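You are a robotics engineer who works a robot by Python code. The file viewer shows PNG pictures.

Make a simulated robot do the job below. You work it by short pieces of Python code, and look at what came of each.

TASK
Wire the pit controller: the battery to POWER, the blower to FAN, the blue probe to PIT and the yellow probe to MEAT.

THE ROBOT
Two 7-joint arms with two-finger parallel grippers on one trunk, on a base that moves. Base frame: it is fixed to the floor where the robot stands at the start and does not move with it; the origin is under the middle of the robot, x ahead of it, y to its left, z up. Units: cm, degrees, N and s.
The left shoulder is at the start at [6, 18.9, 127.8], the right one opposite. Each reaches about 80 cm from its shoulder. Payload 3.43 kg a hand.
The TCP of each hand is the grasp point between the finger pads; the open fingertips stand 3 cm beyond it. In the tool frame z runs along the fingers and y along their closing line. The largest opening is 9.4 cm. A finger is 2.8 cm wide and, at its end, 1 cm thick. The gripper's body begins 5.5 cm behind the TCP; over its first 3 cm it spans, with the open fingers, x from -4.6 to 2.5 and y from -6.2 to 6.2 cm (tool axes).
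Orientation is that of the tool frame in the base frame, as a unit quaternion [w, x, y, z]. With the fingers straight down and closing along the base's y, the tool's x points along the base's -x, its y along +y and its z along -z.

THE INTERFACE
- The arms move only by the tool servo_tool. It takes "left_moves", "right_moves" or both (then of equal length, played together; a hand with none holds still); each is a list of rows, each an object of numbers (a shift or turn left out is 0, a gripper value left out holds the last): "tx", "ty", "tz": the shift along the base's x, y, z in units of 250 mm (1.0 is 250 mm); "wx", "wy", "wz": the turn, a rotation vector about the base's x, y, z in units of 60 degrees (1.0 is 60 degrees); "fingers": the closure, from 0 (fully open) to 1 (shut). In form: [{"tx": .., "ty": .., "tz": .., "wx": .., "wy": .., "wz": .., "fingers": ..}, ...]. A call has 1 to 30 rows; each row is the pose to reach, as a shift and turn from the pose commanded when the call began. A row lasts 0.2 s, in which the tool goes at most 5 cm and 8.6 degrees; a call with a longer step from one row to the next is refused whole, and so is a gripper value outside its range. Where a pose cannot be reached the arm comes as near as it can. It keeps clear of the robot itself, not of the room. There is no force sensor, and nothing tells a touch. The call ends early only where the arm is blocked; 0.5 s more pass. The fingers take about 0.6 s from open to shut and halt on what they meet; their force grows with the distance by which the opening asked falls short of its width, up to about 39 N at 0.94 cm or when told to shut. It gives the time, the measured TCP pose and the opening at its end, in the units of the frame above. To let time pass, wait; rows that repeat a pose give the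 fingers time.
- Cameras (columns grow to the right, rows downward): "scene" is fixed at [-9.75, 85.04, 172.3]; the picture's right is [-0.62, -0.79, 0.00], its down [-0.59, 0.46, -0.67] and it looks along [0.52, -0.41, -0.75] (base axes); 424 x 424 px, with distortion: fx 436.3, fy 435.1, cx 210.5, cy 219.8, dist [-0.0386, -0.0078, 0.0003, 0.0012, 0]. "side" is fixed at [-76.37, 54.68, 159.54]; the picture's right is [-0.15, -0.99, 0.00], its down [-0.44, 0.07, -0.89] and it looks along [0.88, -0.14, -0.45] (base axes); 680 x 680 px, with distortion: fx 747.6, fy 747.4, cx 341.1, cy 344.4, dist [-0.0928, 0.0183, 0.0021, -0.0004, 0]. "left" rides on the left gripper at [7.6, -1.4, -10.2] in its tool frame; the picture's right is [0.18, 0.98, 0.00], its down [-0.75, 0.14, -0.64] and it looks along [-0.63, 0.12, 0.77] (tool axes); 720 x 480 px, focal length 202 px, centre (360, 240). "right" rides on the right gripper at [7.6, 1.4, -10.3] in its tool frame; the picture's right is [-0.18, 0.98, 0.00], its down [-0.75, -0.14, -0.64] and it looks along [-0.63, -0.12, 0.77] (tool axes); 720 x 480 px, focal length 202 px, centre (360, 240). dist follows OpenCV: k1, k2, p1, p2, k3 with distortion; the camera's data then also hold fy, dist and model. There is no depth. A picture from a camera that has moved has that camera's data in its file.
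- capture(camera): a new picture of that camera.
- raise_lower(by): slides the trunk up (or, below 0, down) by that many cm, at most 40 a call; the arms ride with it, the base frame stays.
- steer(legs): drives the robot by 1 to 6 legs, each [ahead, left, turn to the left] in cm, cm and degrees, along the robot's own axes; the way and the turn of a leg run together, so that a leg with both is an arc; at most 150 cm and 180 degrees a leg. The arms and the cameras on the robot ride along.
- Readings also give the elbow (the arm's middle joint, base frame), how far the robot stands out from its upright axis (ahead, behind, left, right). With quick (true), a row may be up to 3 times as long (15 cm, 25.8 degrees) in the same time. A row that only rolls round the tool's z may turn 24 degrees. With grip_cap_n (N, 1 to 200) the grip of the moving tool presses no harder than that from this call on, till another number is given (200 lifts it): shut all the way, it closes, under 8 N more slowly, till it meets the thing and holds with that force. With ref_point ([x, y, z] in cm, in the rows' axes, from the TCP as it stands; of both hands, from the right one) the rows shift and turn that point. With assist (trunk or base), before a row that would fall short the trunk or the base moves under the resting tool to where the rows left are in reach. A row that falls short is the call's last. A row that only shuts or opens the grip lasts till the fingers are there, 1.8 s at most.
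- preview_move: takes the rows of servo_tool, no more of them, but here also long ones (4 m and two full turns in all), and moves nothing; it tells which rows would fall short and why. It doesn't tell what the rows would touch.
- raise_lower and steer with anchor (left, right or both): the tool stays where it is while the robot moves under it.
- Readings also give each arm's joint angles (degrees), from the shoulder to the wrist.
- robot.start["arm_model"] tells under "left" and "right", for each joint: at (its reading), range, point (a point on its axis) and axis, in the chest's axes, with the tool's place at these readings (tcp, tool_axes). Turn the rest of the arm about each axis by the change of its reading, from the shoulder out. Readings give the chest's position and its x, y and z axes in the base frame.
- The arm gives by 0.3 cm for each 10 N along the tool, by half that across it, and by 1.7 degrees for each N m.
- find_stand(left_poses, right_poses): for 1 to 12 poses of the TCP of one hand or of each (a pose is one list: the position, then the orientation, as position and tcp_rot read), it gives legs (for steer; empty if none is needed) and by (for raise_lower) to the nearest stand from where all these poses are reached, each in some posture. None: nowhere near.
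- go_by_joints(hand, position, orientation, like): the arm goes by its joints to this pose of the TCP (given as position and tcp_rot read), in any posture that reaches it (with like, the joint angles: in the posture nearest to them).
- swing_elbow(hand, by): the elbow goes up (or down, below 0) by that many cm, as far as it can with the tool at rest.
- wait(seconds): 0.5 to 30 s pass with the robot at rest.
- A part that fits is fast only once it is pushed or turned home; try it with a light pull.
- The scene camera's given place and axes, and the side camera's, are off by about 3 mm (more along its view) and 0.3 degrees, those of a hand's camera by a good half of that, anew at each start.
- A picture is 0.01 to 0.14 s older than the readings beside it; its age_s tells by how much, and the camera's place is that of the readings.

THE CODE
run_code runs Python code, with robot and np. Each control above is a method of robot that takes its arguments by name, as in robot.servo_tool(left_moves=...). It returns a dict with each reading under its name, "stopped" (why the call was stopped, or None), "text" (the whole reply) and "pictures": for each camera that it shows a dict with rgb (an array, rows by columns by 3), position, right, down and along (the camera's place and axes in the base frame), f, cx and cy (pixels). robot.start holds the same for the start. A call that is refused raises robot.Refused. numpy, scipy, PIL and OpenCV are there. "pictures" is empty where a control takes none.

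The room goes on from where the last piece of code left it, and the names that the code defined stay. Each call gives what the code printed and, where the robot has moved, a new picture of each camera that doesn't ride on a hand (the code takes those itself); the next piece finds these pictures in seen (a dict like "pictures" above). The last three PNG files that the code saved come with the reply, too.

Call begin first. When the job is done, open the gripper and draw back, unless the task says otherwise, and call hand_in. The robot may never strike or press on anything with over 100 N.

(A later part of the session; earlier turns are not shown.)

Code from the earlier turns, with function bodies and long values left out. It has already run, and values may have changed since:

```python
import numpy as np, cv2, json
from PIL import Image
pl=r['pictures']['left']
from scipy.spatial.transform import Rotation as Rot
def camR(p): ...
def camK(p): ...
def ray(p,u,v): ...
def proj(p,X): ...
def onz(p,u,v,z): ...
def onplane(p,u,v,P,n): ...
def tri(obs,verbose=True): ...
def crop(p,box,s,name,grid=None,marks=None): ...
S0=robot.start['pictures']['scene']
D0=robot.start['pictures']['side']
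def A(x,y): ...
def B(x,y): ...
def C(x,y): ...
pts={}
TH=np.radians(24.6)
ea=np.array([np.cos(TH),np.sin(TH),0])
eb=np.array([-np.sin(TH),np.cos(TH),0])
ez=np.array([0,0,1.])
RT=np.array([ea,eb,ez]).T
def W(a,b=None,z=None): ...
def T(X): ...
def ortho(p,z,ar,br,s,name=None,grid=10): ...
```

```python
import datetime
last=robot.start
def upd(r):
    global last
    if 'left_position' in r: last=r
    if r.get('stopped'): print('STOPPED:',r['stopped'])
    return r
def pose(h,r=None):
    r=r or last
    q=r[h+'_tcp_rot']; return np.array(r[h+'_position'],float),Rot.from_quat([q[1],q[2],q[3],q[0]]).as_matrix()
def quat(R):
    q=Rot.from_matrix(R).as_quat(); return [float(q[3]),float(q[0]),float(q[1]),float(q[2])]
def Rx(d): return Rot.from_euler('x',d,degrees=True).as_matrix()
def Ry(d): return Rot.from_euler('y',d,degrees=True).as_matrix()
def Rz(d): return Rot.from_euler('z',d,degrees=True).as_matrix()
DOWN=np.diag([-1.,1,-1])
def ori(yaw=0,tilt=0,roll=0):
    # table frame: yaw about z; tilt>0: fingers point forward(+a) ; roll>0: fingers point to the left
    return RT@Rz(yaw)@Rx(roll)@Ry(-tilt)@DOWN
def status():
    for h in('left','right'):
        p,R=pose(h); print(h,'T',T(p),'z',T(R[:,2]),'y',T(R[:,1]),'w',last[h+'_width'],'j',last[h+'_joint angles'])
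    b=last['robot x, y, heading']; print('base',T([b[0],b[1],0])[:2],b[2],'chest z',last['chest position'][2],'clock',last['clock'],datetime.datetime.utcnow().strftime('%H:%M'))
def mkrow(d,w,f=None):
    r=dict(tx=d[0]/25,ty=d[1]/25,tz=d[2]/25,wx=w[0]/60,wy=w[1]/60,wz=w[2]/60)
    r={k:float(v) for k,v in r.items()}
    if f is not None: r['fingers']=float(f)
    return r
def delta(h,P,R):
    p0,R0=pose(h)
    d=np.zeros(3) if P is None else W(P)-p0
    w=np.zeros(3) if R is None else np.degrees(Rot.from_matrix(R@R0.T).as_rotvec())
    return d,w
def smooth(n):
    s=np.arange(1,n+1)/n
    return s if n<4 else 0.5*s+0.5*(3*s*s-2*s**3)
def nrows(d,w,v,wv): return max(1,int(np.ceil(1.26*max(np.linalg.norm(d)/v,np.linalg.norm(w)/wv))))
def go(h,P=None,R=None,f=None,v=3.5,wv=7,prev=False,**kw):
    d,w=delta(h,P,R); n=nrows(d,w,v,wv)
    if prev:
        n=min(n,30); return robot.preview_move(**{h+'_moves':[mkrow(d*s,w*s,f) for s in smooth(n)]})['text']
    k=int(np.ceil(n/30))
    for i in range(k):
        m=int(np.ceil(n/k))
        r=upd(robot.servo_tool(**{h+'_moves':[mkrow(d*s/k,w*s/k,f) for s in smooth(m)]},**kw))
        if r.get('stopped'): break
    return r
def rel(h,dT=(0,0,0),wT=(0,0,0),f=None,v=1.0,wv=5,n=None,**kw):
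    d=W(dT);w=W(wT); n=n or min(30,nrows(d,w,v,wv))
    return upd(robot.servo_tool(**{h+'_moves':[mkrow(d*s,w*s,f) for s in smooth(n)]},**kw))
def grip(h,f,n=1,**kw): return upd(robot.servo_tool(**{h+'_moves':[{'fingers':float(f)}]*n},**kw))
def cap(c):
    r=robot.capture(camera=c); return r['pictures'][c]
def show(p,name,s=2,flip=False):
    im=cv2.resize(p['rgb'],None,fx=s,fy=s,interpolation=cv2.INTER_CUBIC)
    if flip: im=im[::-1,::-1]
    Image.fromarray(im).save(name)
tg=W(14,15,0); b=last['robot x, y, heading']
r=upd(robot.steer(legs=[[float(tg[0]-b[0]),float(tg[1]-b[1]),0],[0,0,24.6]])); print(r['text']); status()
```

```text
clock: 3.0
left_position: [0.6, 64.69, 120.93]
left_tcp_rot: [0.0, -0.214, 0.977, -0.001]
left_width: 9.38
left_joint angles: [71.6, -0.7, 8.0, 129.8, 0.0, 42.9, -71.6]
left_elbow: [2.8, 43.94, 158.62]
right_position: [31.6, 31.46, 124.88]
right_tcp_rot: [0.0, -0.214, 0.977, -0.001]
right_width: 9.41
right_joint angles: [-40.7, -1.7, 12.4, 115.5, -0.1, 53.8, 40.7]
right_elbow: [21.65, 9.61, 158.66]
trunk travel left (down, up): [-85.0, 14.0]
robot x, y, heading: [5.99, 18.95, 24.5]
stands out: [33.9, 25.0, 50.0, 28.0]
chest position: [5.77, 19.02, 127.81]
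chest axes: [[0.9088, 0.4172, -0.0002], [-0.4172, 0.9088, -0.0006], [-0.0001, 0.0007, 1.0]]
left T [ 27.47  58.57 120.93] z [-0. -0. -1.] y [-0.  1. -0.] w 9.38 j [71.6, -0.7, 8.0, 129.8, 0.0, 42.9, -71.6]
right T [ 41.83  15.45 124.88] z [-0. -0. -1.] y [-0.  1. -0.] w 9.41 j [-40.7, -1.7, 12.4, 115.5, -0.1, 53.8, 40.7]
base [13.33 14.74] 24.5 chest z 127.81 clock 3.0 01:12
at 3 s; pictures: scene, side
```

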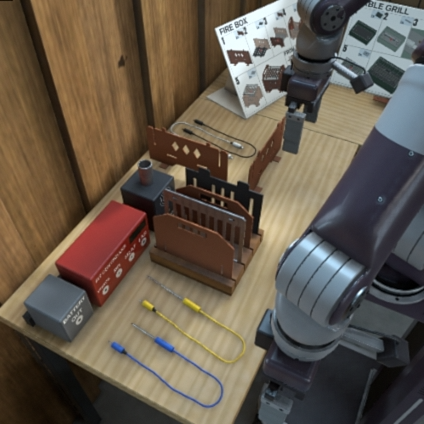

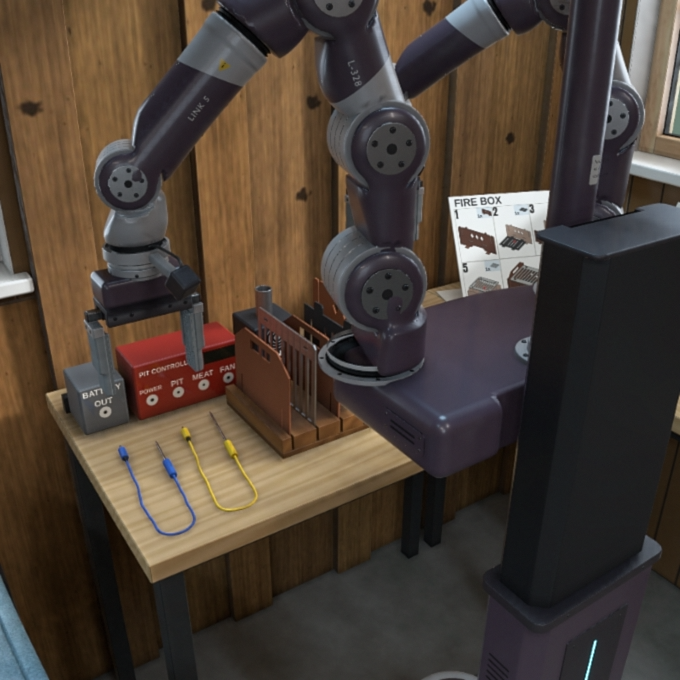

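```python
print(go('right',[68,-15,113],ori(0,0),prev=True))
print(go('left',[60,45,112],ori(0,10),prev=True))
```

```text
every row is in reach
every row is in reach
at 3 s; pictures: scene, side
```

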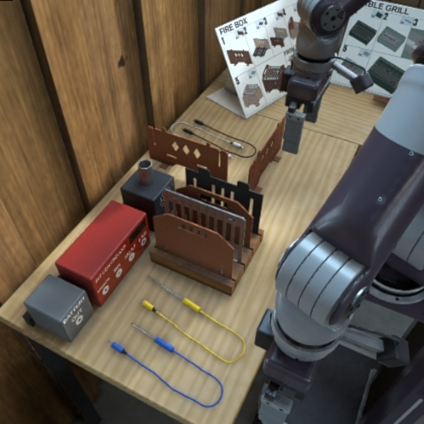

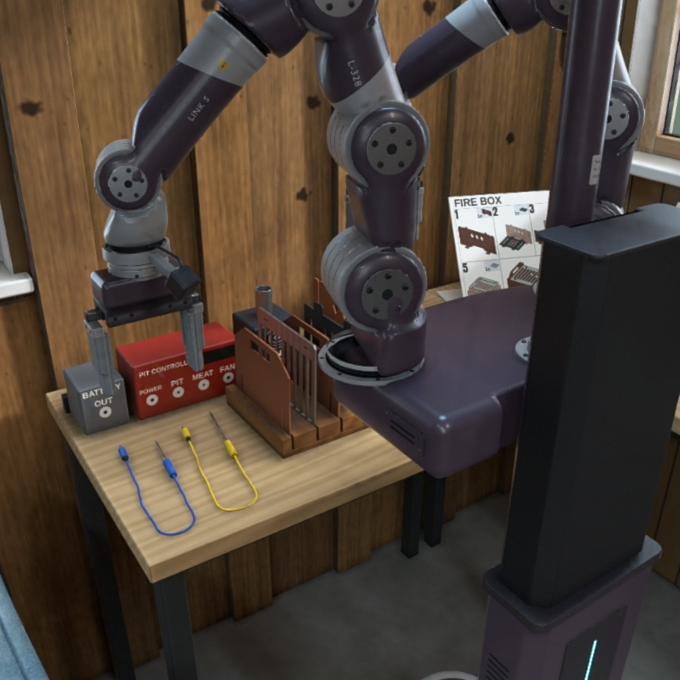

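```python
go('right',[70,-15,113],ori(0,10)); go('left',[62,45,110],ori(0,10)); status()
R1=cap('right');L1=cap('left')
show(R1,'a.png',2,True);show(L1,'b.png',2,True)
```

```text
left T [ 61.73  45.05 110.32] z [ 0.17  0.   -0.98] y [-0.  1.  0.] w 9.38 j [16.1, 31.3, 12.4, 100.4, 6.1, 26.3, -21.4]
right T [ 70.11 -15.14 113.15] z [ 0.17  0.   -0.99] y [0. 1. 0.] w 9.41 j [13.3, 39.7, 11.8, 76.0, 3.4, 42.9, -15.6]
base [13.35 14.74] 24.4 chest z 127.77 clock 11.1 01:12
at 11 s; pictures: scene, side, a.png, b.png
```

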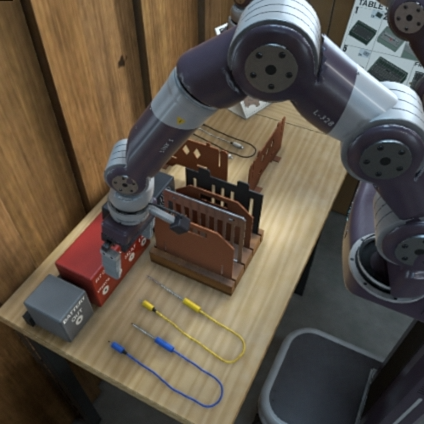

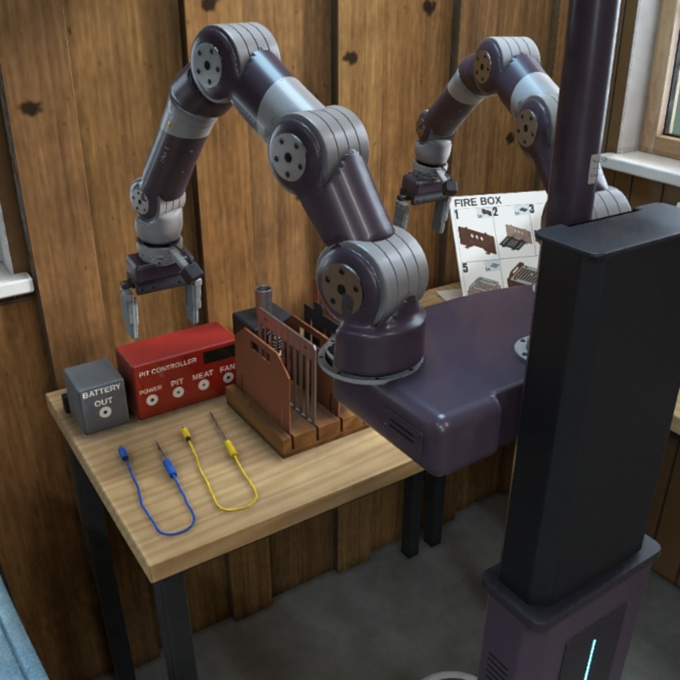

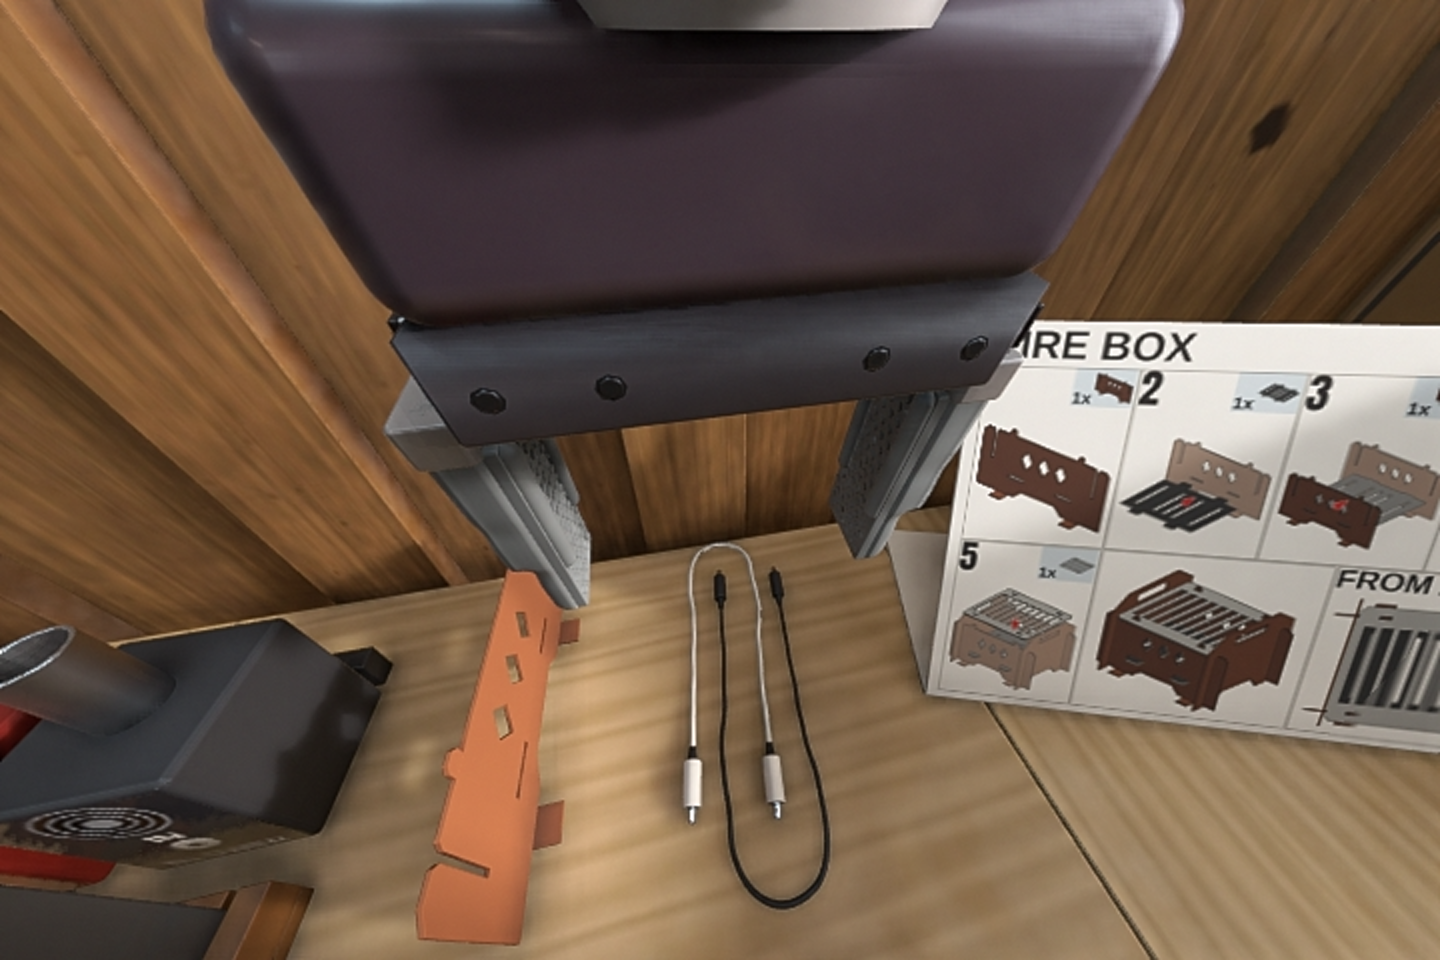

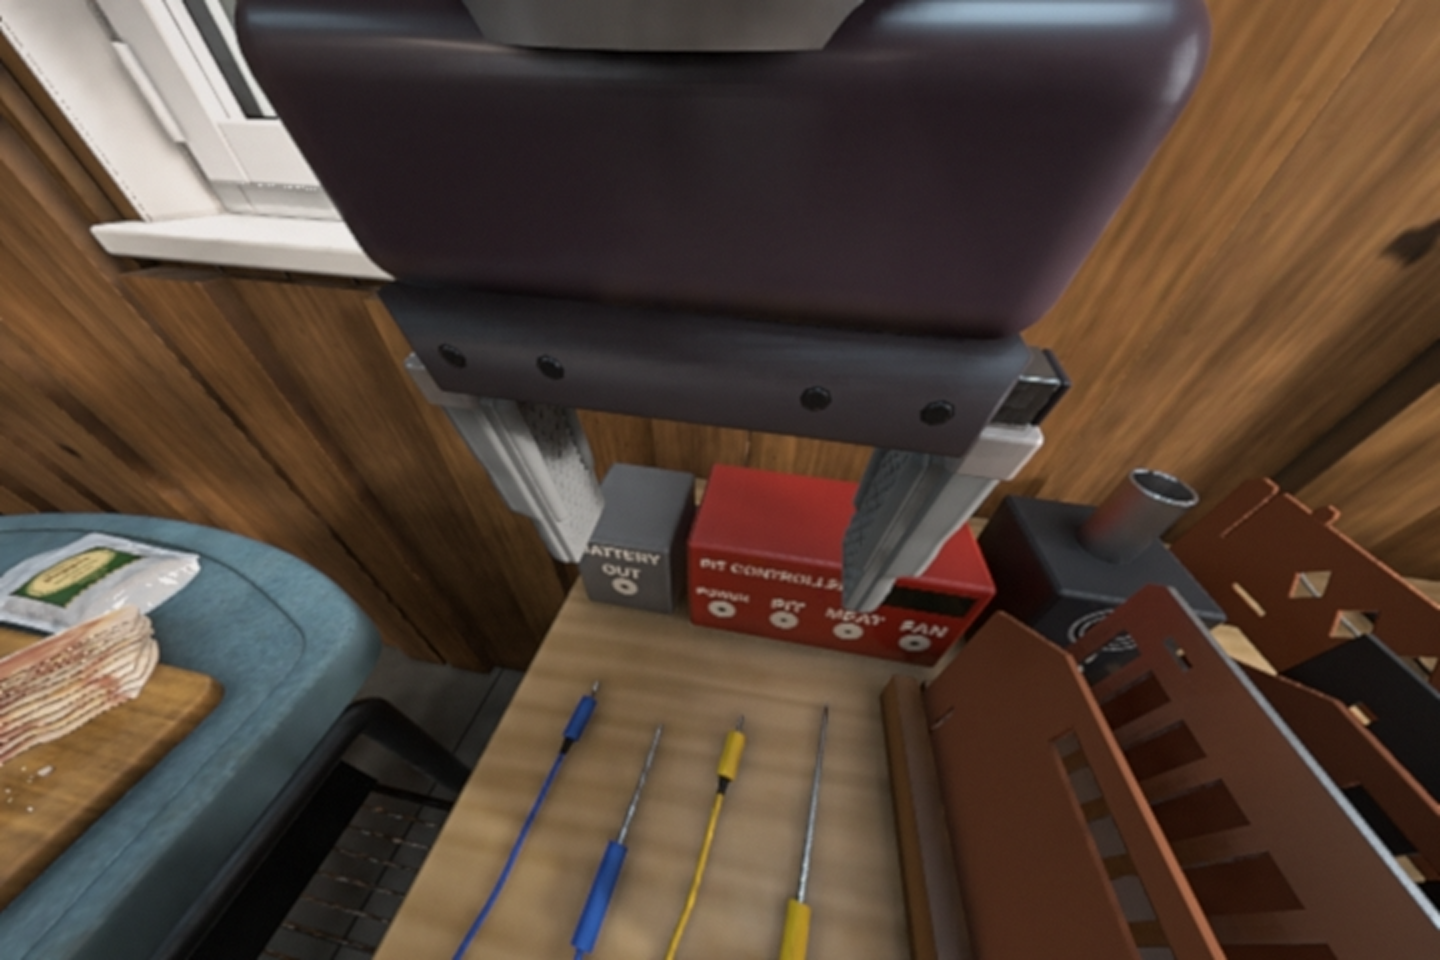

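```python
ortho(R1,85.3,(55,95),(-40,15),24,'a.png',5)
crop(R1,(290,20,420,220),6,'b.png',20)
crop(R1,(540,20,720,180),7,'c.png',20)
```

```text
at 11 s; pictures: a.png, b.png, c.png
```

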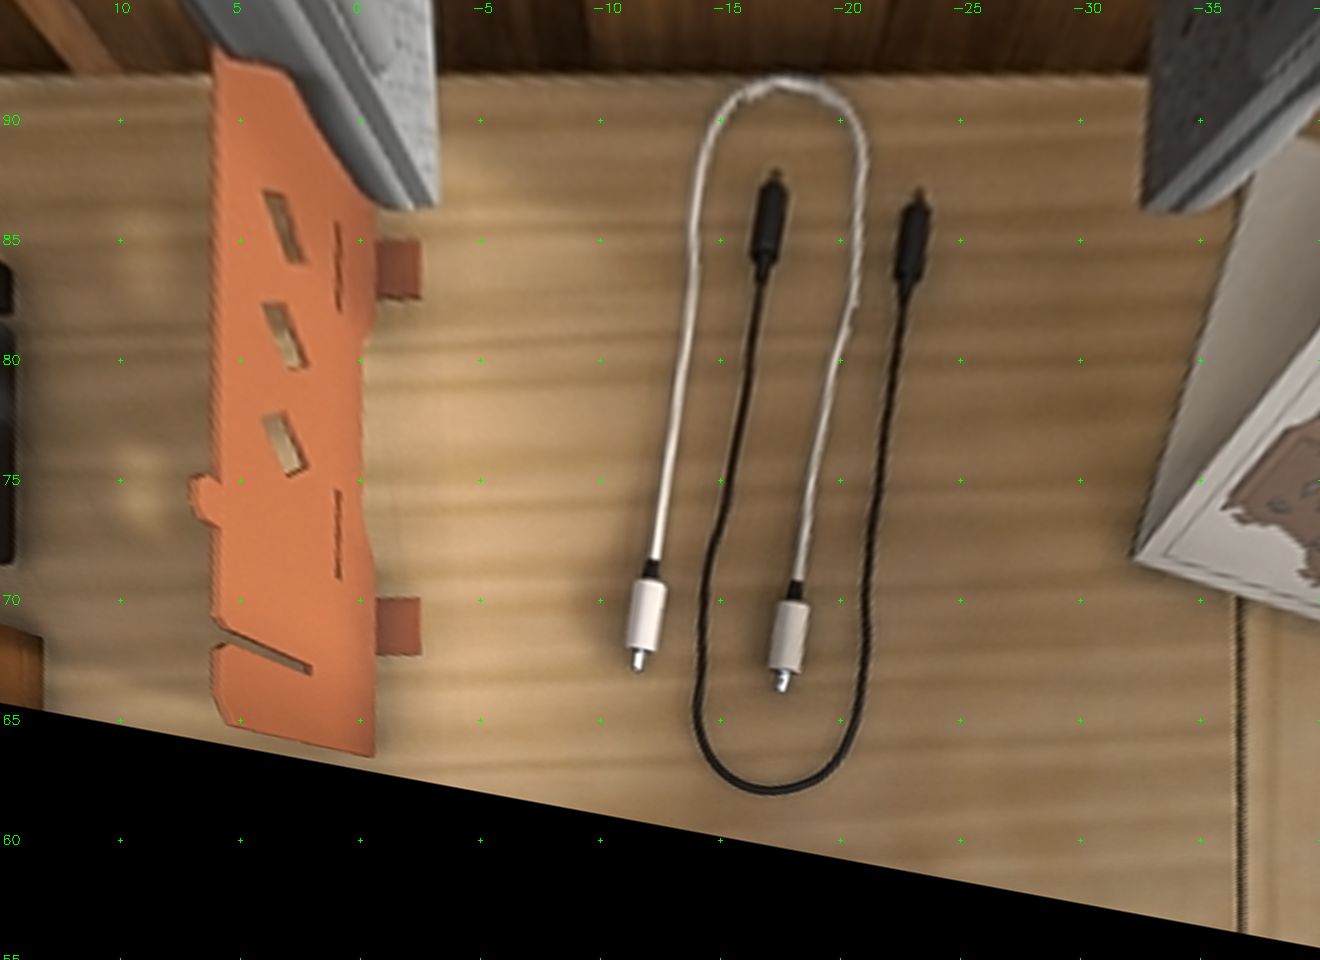

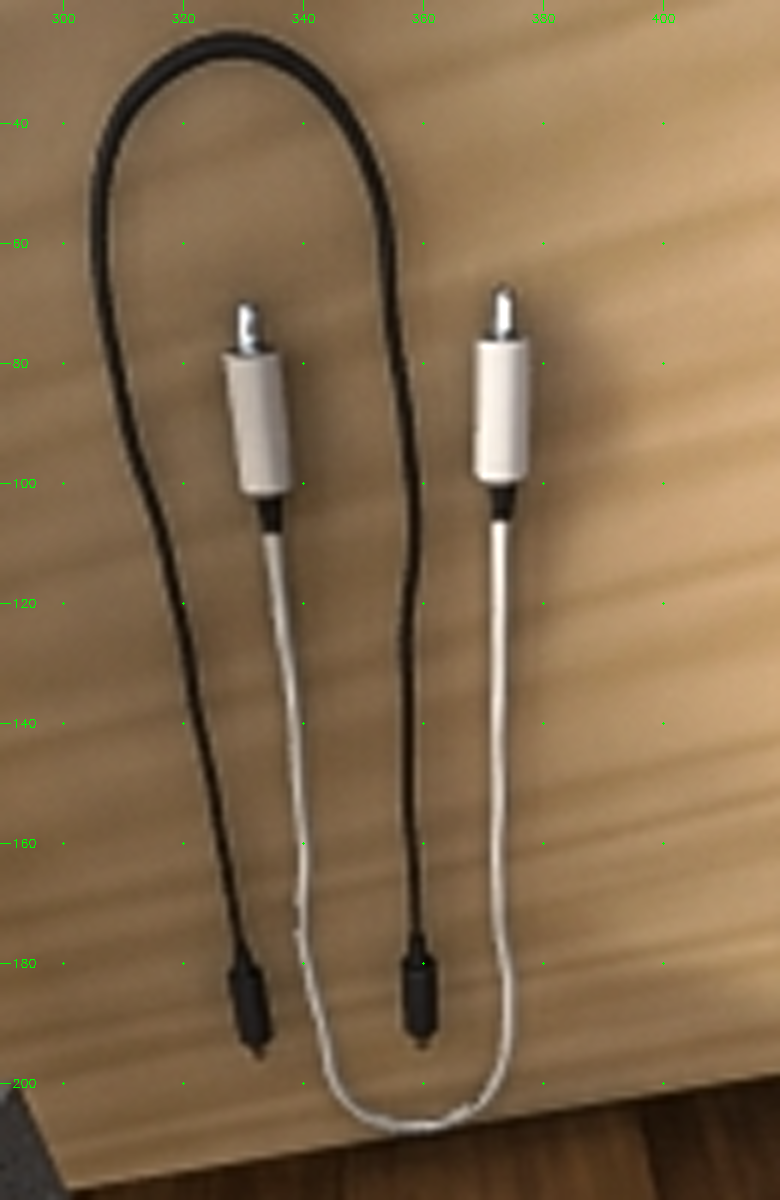

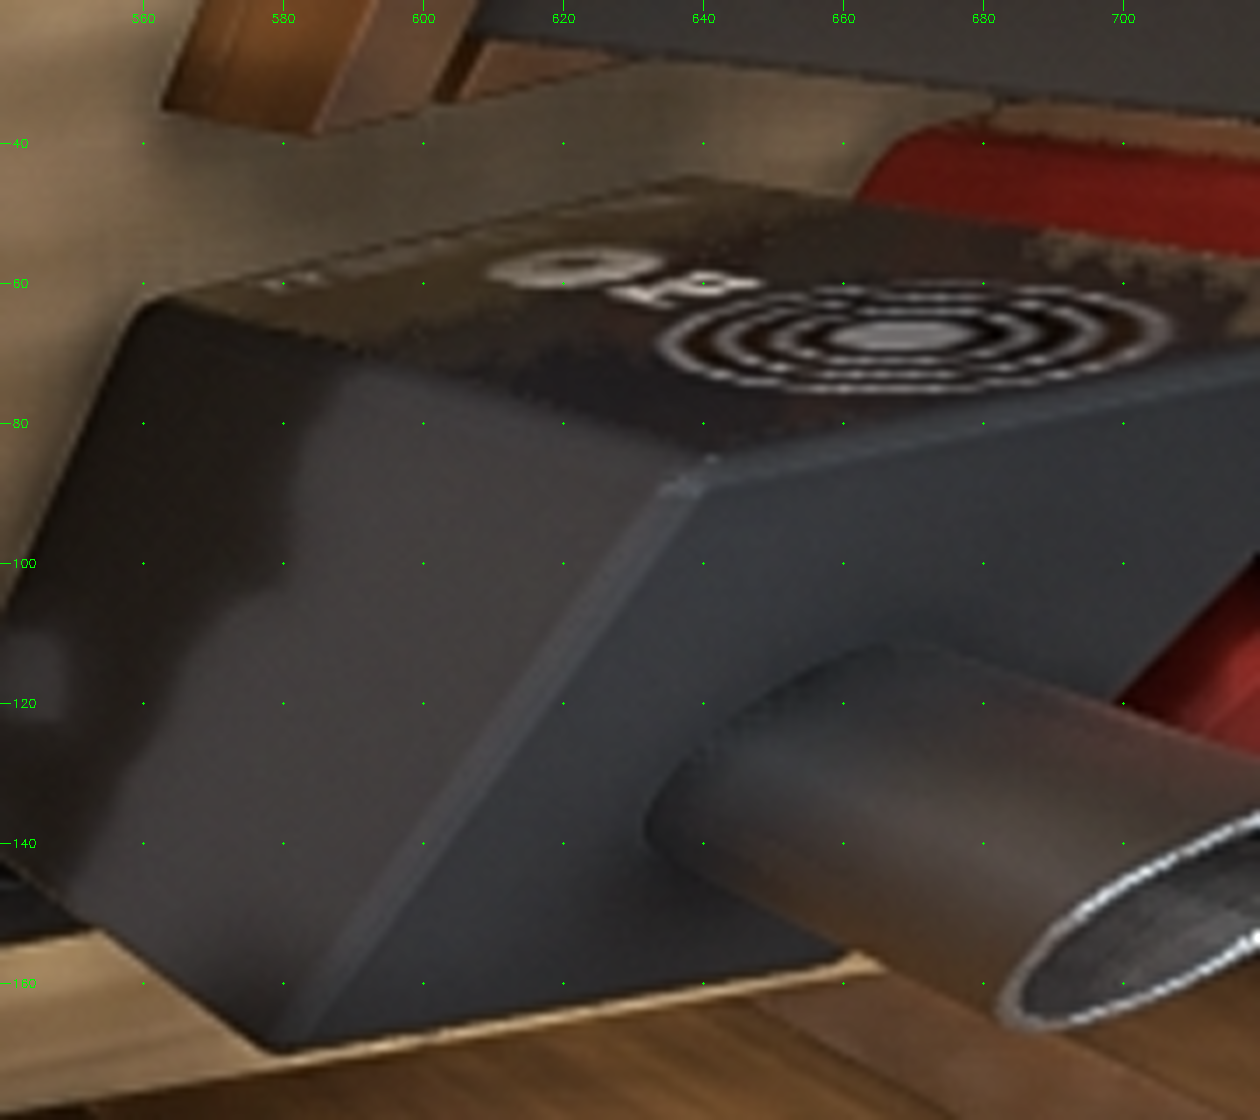

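```python
def planeview(p,O,eu,ev,ur,vr,s,name=None,grid=1):
    # view of plane O+u*eu+v*ev ; u to right, v down
    u=np.arange(ur[0],ur[1],1/s); v=np.arange(vr[0],vr[1],1/s); uu,vv=np.meshgrid(u,v)
    X=np.array(O)+uu.reshape(-1,1)*np.array(eu)+vv.reshape(-1,1)*np.array(ev)
    c=(X-p['position'])@camR(p).T; x=c[:,0]/c[:,2];y=c[:,1]/c[:,2]
    if 'dist' in p:
        k1,k2,p1,p2,k3=p['dist'];r2=x*x+y*y;f=1+k1*r2+k2*r2*r2
        x,y=x*f+2*p1*x*y+p2*(r2+2*x*x),y*f+p1*(r2+2*y*y)+2*p2*x*y
    U=x*p['f']+p['cx'];V=y*p.get('fy',p['f'])+p['cy'];U[c[:,2]<=0]=-10
    im=cv2.remap(p['rgb'],U.reshape(uu.shape).astype('f4'),V.reshape(uu.shape).astype('f4'),cv2.INTER_CUBIC)
    if grid:
        for a in np.arange(np.ceil(ur[0]/grid)*grid,ur[1],grid):
            X_=int(round((a-ur[0])*s)); cv2.putText(im,'%g'%round(a,2),(X_-6,12),0,0.4,(0,255,0),1)
            for b in np.arange(np.ceil(vr[0]/grid)*grid,vr[1],grid):
                cv2.drawMarker(im,(X_,int(round((b-vr[0])*s))),(0,255,0),cv2.MARKER_CROSS,5,1)
        for b in np.arange(np.ceil(vr[0]/grid)*grid,vr[1],grid):
            cv2.putText(im,'%g'%round(b,2),(2,int(round((b-vr[0])*s))+4),0,0.4,(0,255,0),1)
    if name: Image.fromarray(im).save(name)
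    return im
ims=[]
for h,p in(('right',R1),('left',L1)):
    P,R=pose(h)
    print(h,(p['position']-P)@R, camR(p)@R)
    for sy in(-1,1):
        ims.append(planeview(p,P+R[:,1]*sy*4.7,R[:,0],R[:,2],(-3,3),(-5,4.5),60))
Image.fromarray(np.hstack(ims)).save('a.png')
crop(seen['side'],(100,150,240,350),6,'b.png')
```

```text
right [  7.79   1.63 -10.24] [[-0.18  0.98 -0.  ]
 [-0.75 -0.14 -0.64]
 [-0.63 -0.12  0.77]]
left [  7.43  -1.43 -10.11] [[ 0.18  0.98  0.  ]
 [-0.75  0.14 -0.64]
 [-0.63  0.12  0.77]]
at 11 s; pictures: a.png, b.png
```

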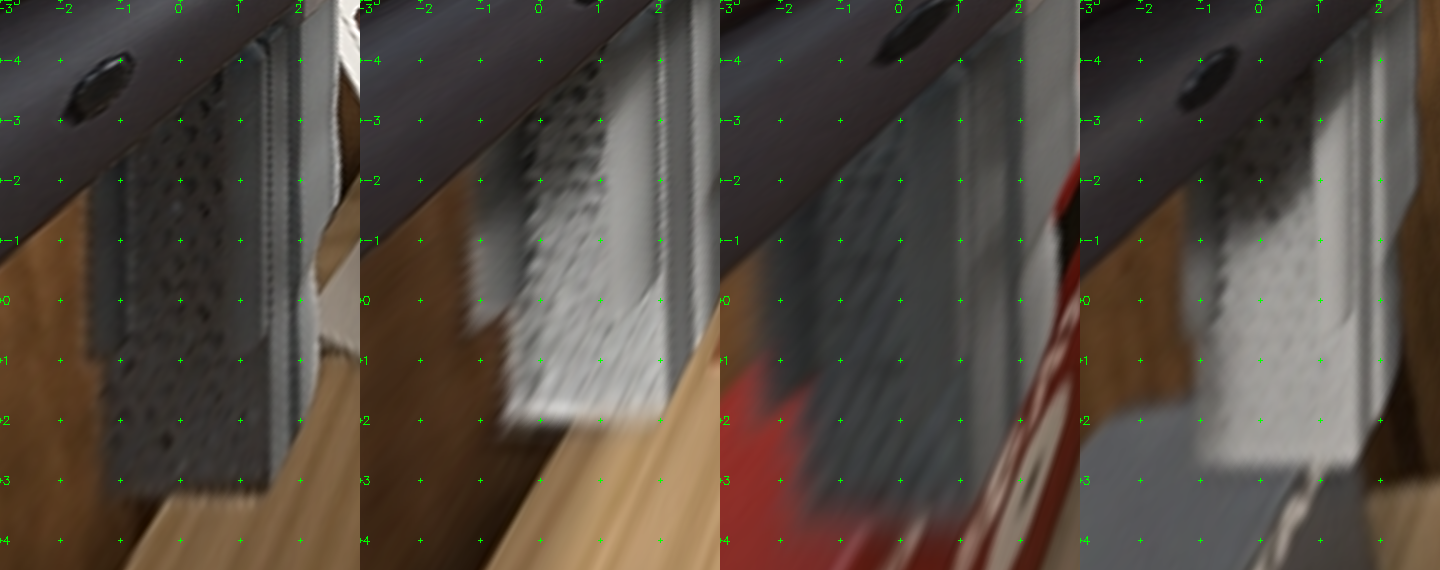

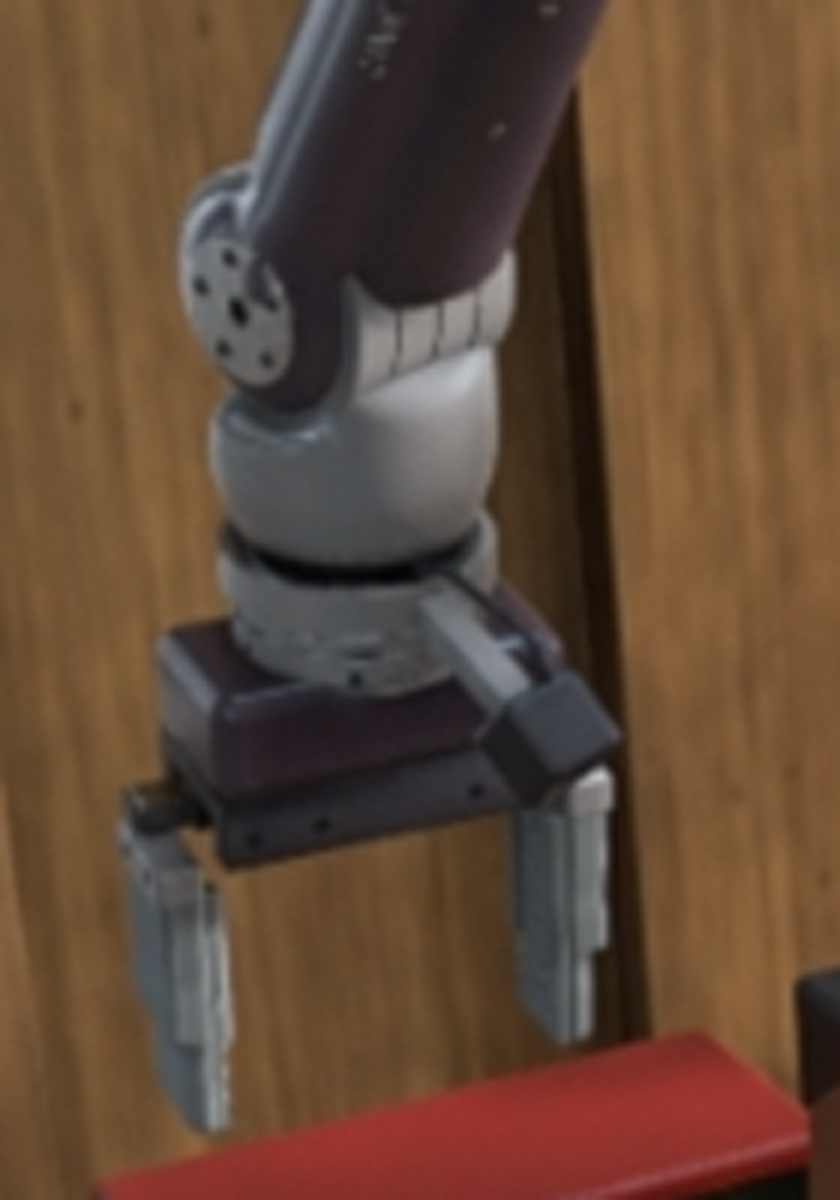

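```python
OBS={'table':[34.3,93,-100,61,80,84.6],'wall':[91.5,120,-100,120,0,250],'battery':[72.4,82.5,49.5,58.5,84,94],'ctl':[72.2,82.3,26.6,48.3,84,96],
 'blower':[71.7,82,13.3,23.7,84,97],'chimney':[74.8,78.8,16.5,20.7,96,103.4],'rackbase':[47,69,12.4,32,84,88.4],'plates':[47.8,68.2,13.8,29.7,84,104],
 'stand1':[63,91,-1.5,0.5,84,100],'stand2':[56,58.5,-28,-0.5,84,100],'poster':[55,90,-75,-32,84,114],'cart':[-30,72,72,130,0,100]}
def boxpts(x,y,z,st=0.7):
    g=[np.linspace(a,b,max(2,int(np.ceil((b-a)/st))+1)) for a,b in(x,y,z)]
    return np.stack(np.meshgrid(*g),-1).reshape(-1,3)
def handpts(h,w):
    sy=-1 if h=='left' else 1
    parts={'finger':np.vstack([boxpts((-1.4,1.4),(w/2,w/2+1),(0,3)),boxpts((-1.4,1.4),(-w/2-1,-w/2),(0,3)),boxpts((-1.4,1.4),(w/2,w/2+1.5),(-5.5,0)),boxpts((-1.4,1.4),(-w/2-1.5,-w/2),(-5.5,0))]),
     'body':np.vstack([boxpts((-4.6,2.5),(-6.2,6.2),(-8.5,-5.5),1),boxpts((-5,4),(-6.2,6.2),(-12,-8.5),1),boxpts((-4.5,4.5),(-4.5,4.5),(-25,-12),1.5)]),
     'cam':boxpts((4,10.8),(sy*1.5-2.3,sy*1.5+2.3),(-14,-9),1)}
    return parts
def clear(h,P,R,w=9.4,skip=()):
    out=[]
    for n,X in handpts(h,w).items():
        X=T(X@R.T)+np.array(P)
        for k,o in OBS.items():
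            if k in skip: continue
            lo=np.array(o[0::2]);hi=np.array(o[1::2])
            d=np.linalg.norm(np.maximum(np.maximum(lo-X,X-hi),0),axis=1).min(); out.append((round(float(d),2),n,k))
    return sorted(out)[:3]
def pathclear(h,P,R,w=None,skip=()):
    p0,R0=pose(h);p0=T(p0);w=w or last[h+'_width']
    P=p0 if P is None else np.array(P,float); R=R0 if R is None else R
    rv=Rot.from_matrix(R@R0.T).as_rotvec()
    n=int(max(np.linalg.norm(P-p0)/2,np.degrees(np.linalg.norm(rv))/6))+2
    return min(clear(h,p0+(P-p0)*s,Rot.from_rotvec(rv*s).as_matrix()@R0,w,skip)[0] for s in np.linspace(0,1,n))
def sgo(h,P=None,R=None,m=1.0,skip=(),**kw):
    c=pathclear(h,P,R,skip=skip)
    if c[0]<m: raise RuntimeError('too close %s'%(c,))
    r=go(h,P,R,**kw)
    if r.get('stopped'): raise RuntimeError('stopped')
    return r
def cap(c):
    r=robot.capture(camera=c); p=dict(r['pictures'][c]); 
    if 'left_position' in r: upd(r)
    p['cam']=c; p['read']={k:v for k,v in last.items() if k not in('pictures','text','arm_model')}
    return p
sgo('left',[64,47,93],ori(0,25))
r=robot.capture(camera='left'); print(r.keys()); print(r['text']); status()
L2=cap('left'); show(L2,'a.png',2,True)
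planeview(L2,W(72.1,0,0),-eb,-ez,(-59,-26),(-96,-84),40,'b.png',2)
```

```text
dict_keys(['stopped', 'text', 'taken', 'pictures'])
taken
left T [63.92 47.05 92.88] z [ 0.42 -0.   -0.91] y [ 0.  1. -0.] w 9.38 j [20.3, 31.2, 73.5, 47.6, 65.5, 9.6, -83.7]
right T [ 70.13 -15.12 113.15] z [ 0.17  0.   -0.99] y [0. 1. 0.] w 9.41 j [13.3, 39.7, 11.8, 76.0, 3.5, 42.9, -15.6]
base [13.34 14.75] 24.4 chest z 127.77 clock 13.0 01:15
at 13 s; pictures: scene, side, a.png, b.png
```

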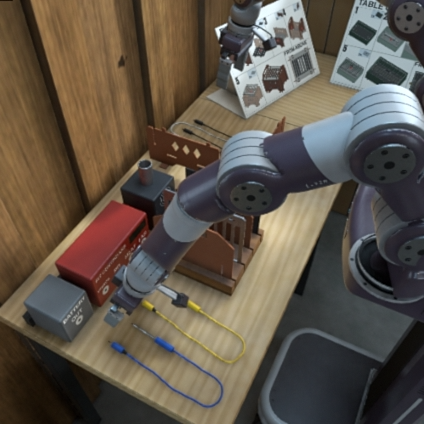

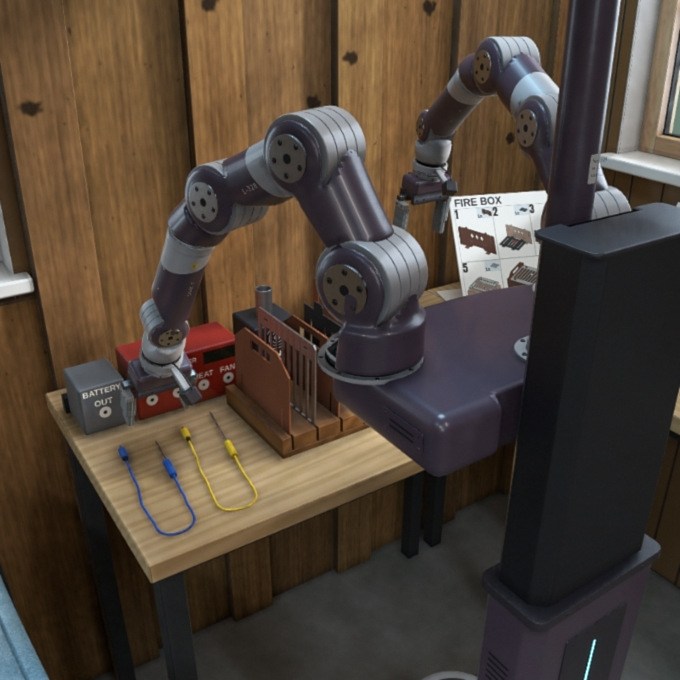

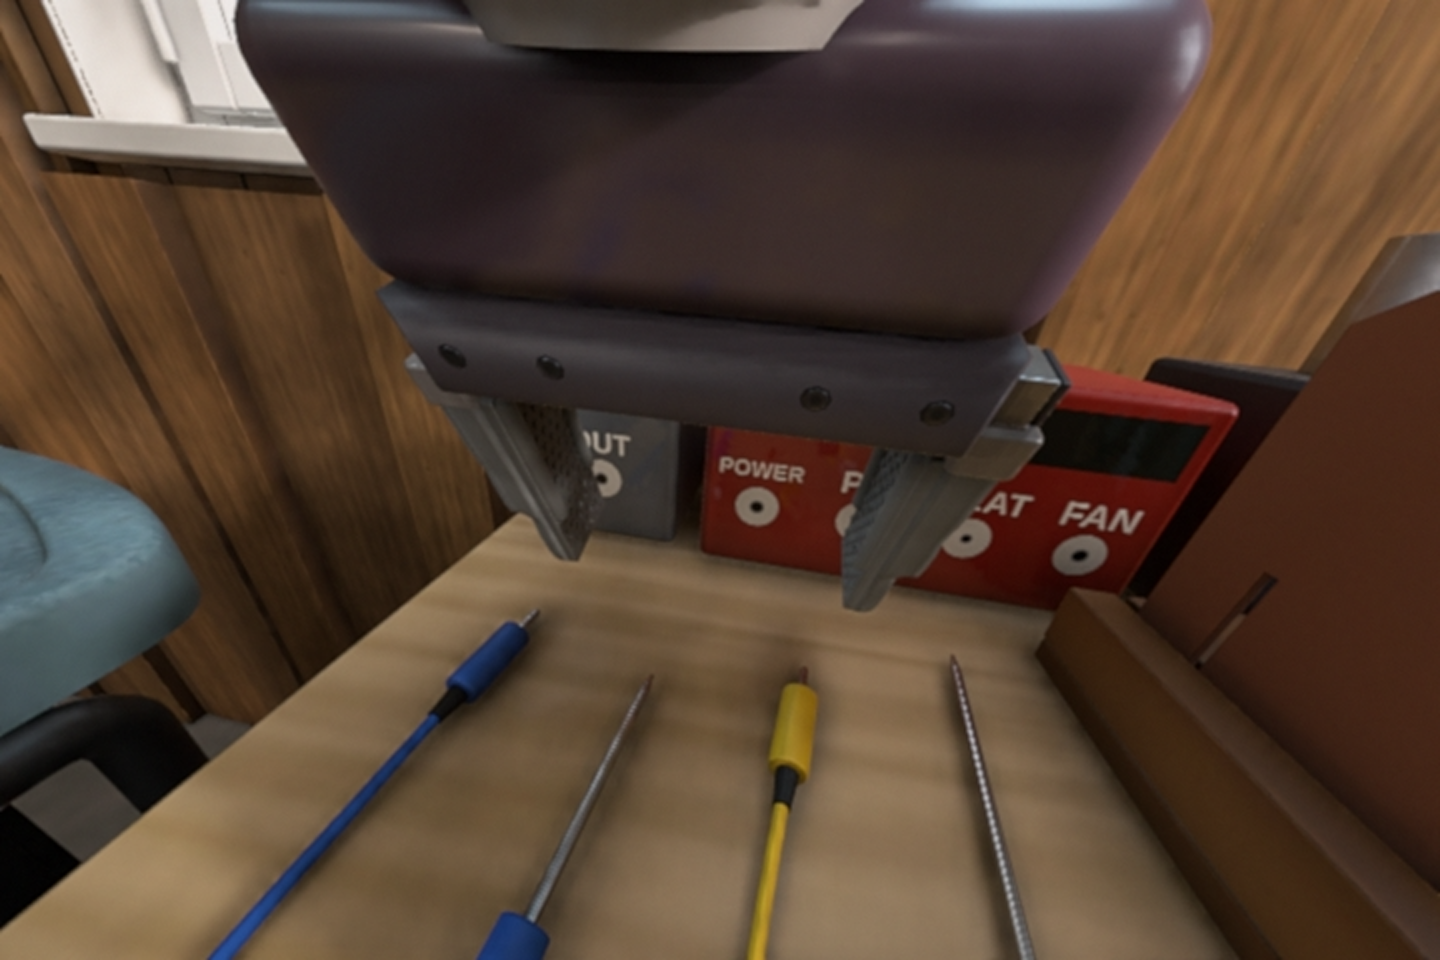

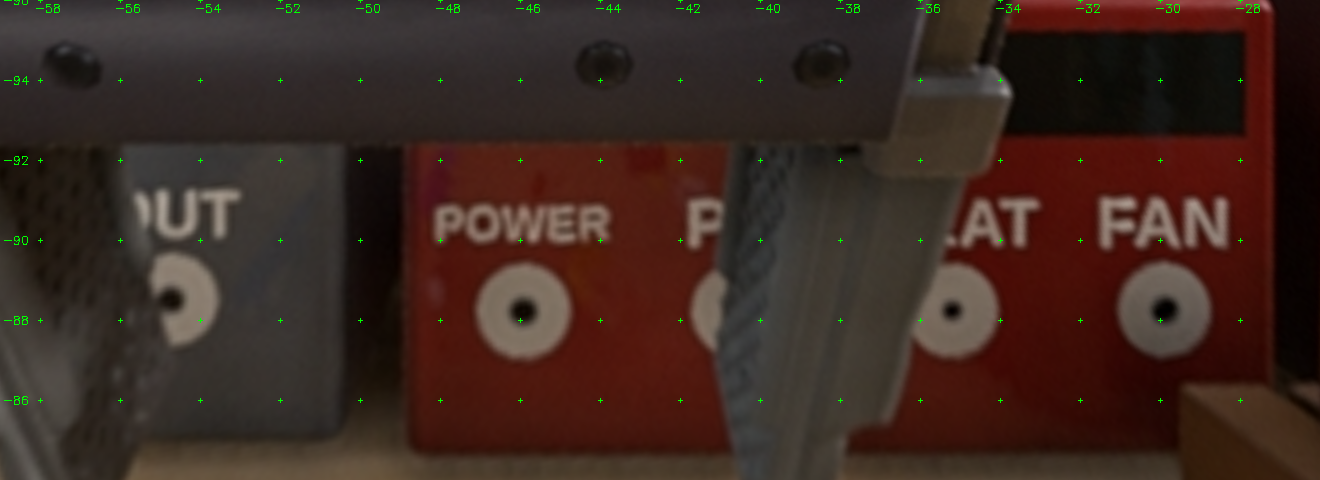

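```python
b=last['robot x, y, heading']; Bp=np.array([b[0],b[1],0]); Rb=Rz(b[2])
planeview(seen['side'],Bp+Rb[:,1]*27,-Rb[:,0],-ez,(-25,25),(-130,-95),20,'a.png',5)
planeview(R1,W(0,-0.6,0),ea,-ez,(58,95),(-104,-82),30,'b.png',2)
planeview(D0,W(57,0,0),-eb,-ez,(-5,35),(-104,-82),30,'c.png',2)
print(last['stands out'])
```

```text
[60.3, 25.0, 38.3, 36.1]
at 13 s; pictures: a.png, b.png, c.png
```

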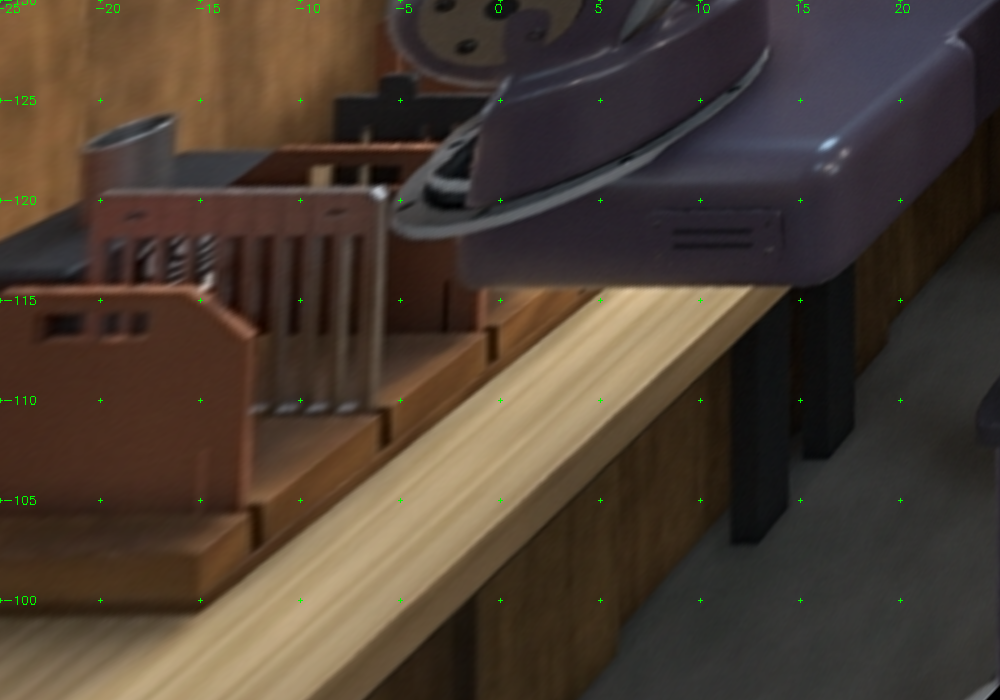

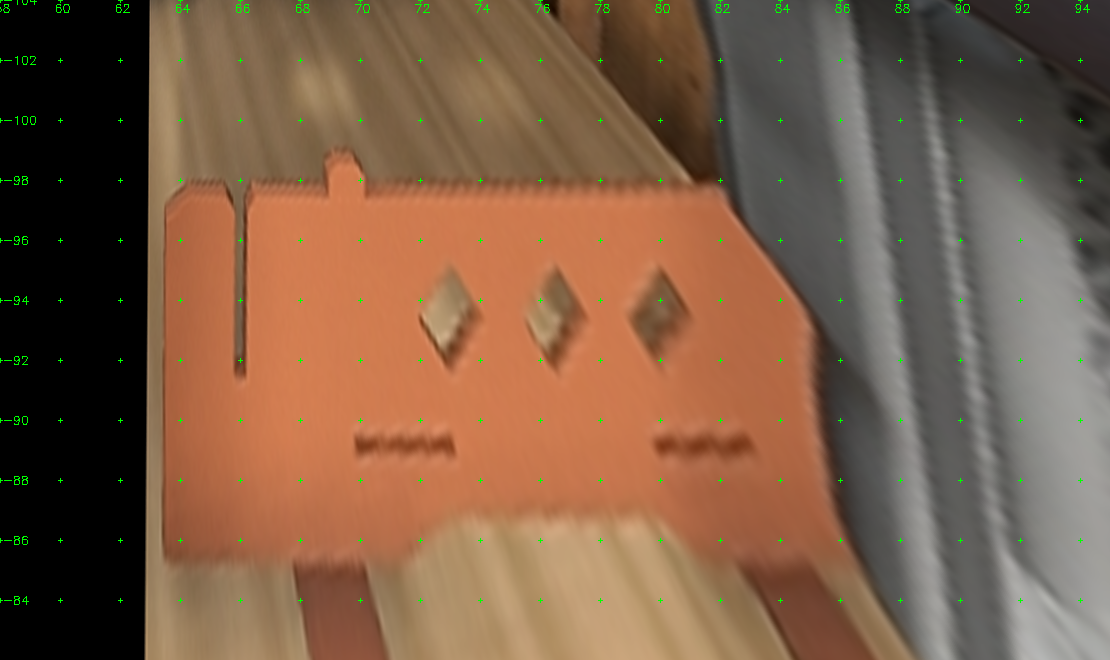

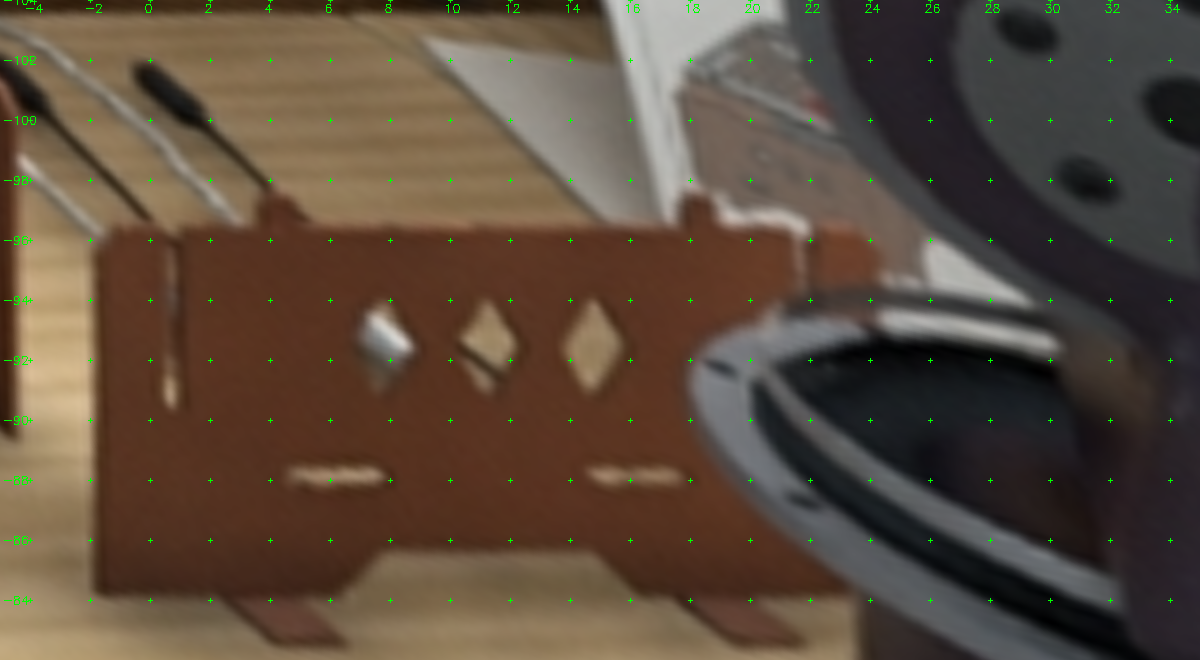

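```python
OBS['stand2']=[55.3,57.8,-25,2.5,84,99]; OBS['stand1']=[63,90,-1.5,0.5,84,99]
sgo('left',[62,47,100],ori(0,15))
r=upd(robot.raise_lower(by=-6,anchor='both')); status()
cands=[([66,50,95],ori(0,10)),([64,43,96],ori(0,5)),([66,53,94],ori(-30,15)),([66,46,95],ori(-50,20)),([62,55,99],ori(-40,35)),([60,48,96],ori(0,45)),([58,47,94],ori(0,58)),
 ([66,52,99],ori(25,15)),([68,50,101],ori(45,10)),([63,47,96],ori(0,20,-22)),([64,52,98],ori(0,20,15)),([67,42,93],ori(0,20,-10)),([56,47,104],ori(-10,10)),([68,49,92],ori(0,22))]
for P,R in cands: print(clear('left',P,R)[0], go('left',P,R,prev=True)[:80])
```

```text
left T [ 62.1   46.82 100.09] z [ 0.27  0.   -0.96] y [-0.  1.  0.] w 9.38 j [19.4, 35.7, 15.9, 101.0, 21.8, 13.6, -40.1]
right T [ 70.08 -15.15 113.19] z [ 0.17  0.   -0.99] y [0. 1. 0.] w 9.41 j [13.3, 33.7, 14.2, 71.0, 3.0, 51.4, -14.9]
base [13.35 14.74] 24.4 chest z 122.22 clock 15.9 01:16
(4.3, 'finger', 'ctl') every row is in reach
(6.54, 'finger', 'ctl') every row is in reach
(1.71, 'finger', 'battery') every row is in reach
(0.33, 'finger', 'ctl') every row is in reach
(5.64, 'finger', 'battery') every row is in reach
(8.29, 'finger', 'table') every row is in reach
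(5.01, 'cam', 'table') every row is in reach
(1.92, 'finger', 'ctl') every row is in reach
(1.95, 'finger', 'ctl') every row is in reach
(6.21, 'finger', 'table') every row is in reach
(5.86, 'finger', 'ctl') every row is in reach
(2.86, 'finger', 'ctl') every row is in reach
(10.96, 'finger', 'plates') every row is in reach
(1.78, 'finger', 'ctl') every row is in reach
at 16 s; pictures: scene, side
```

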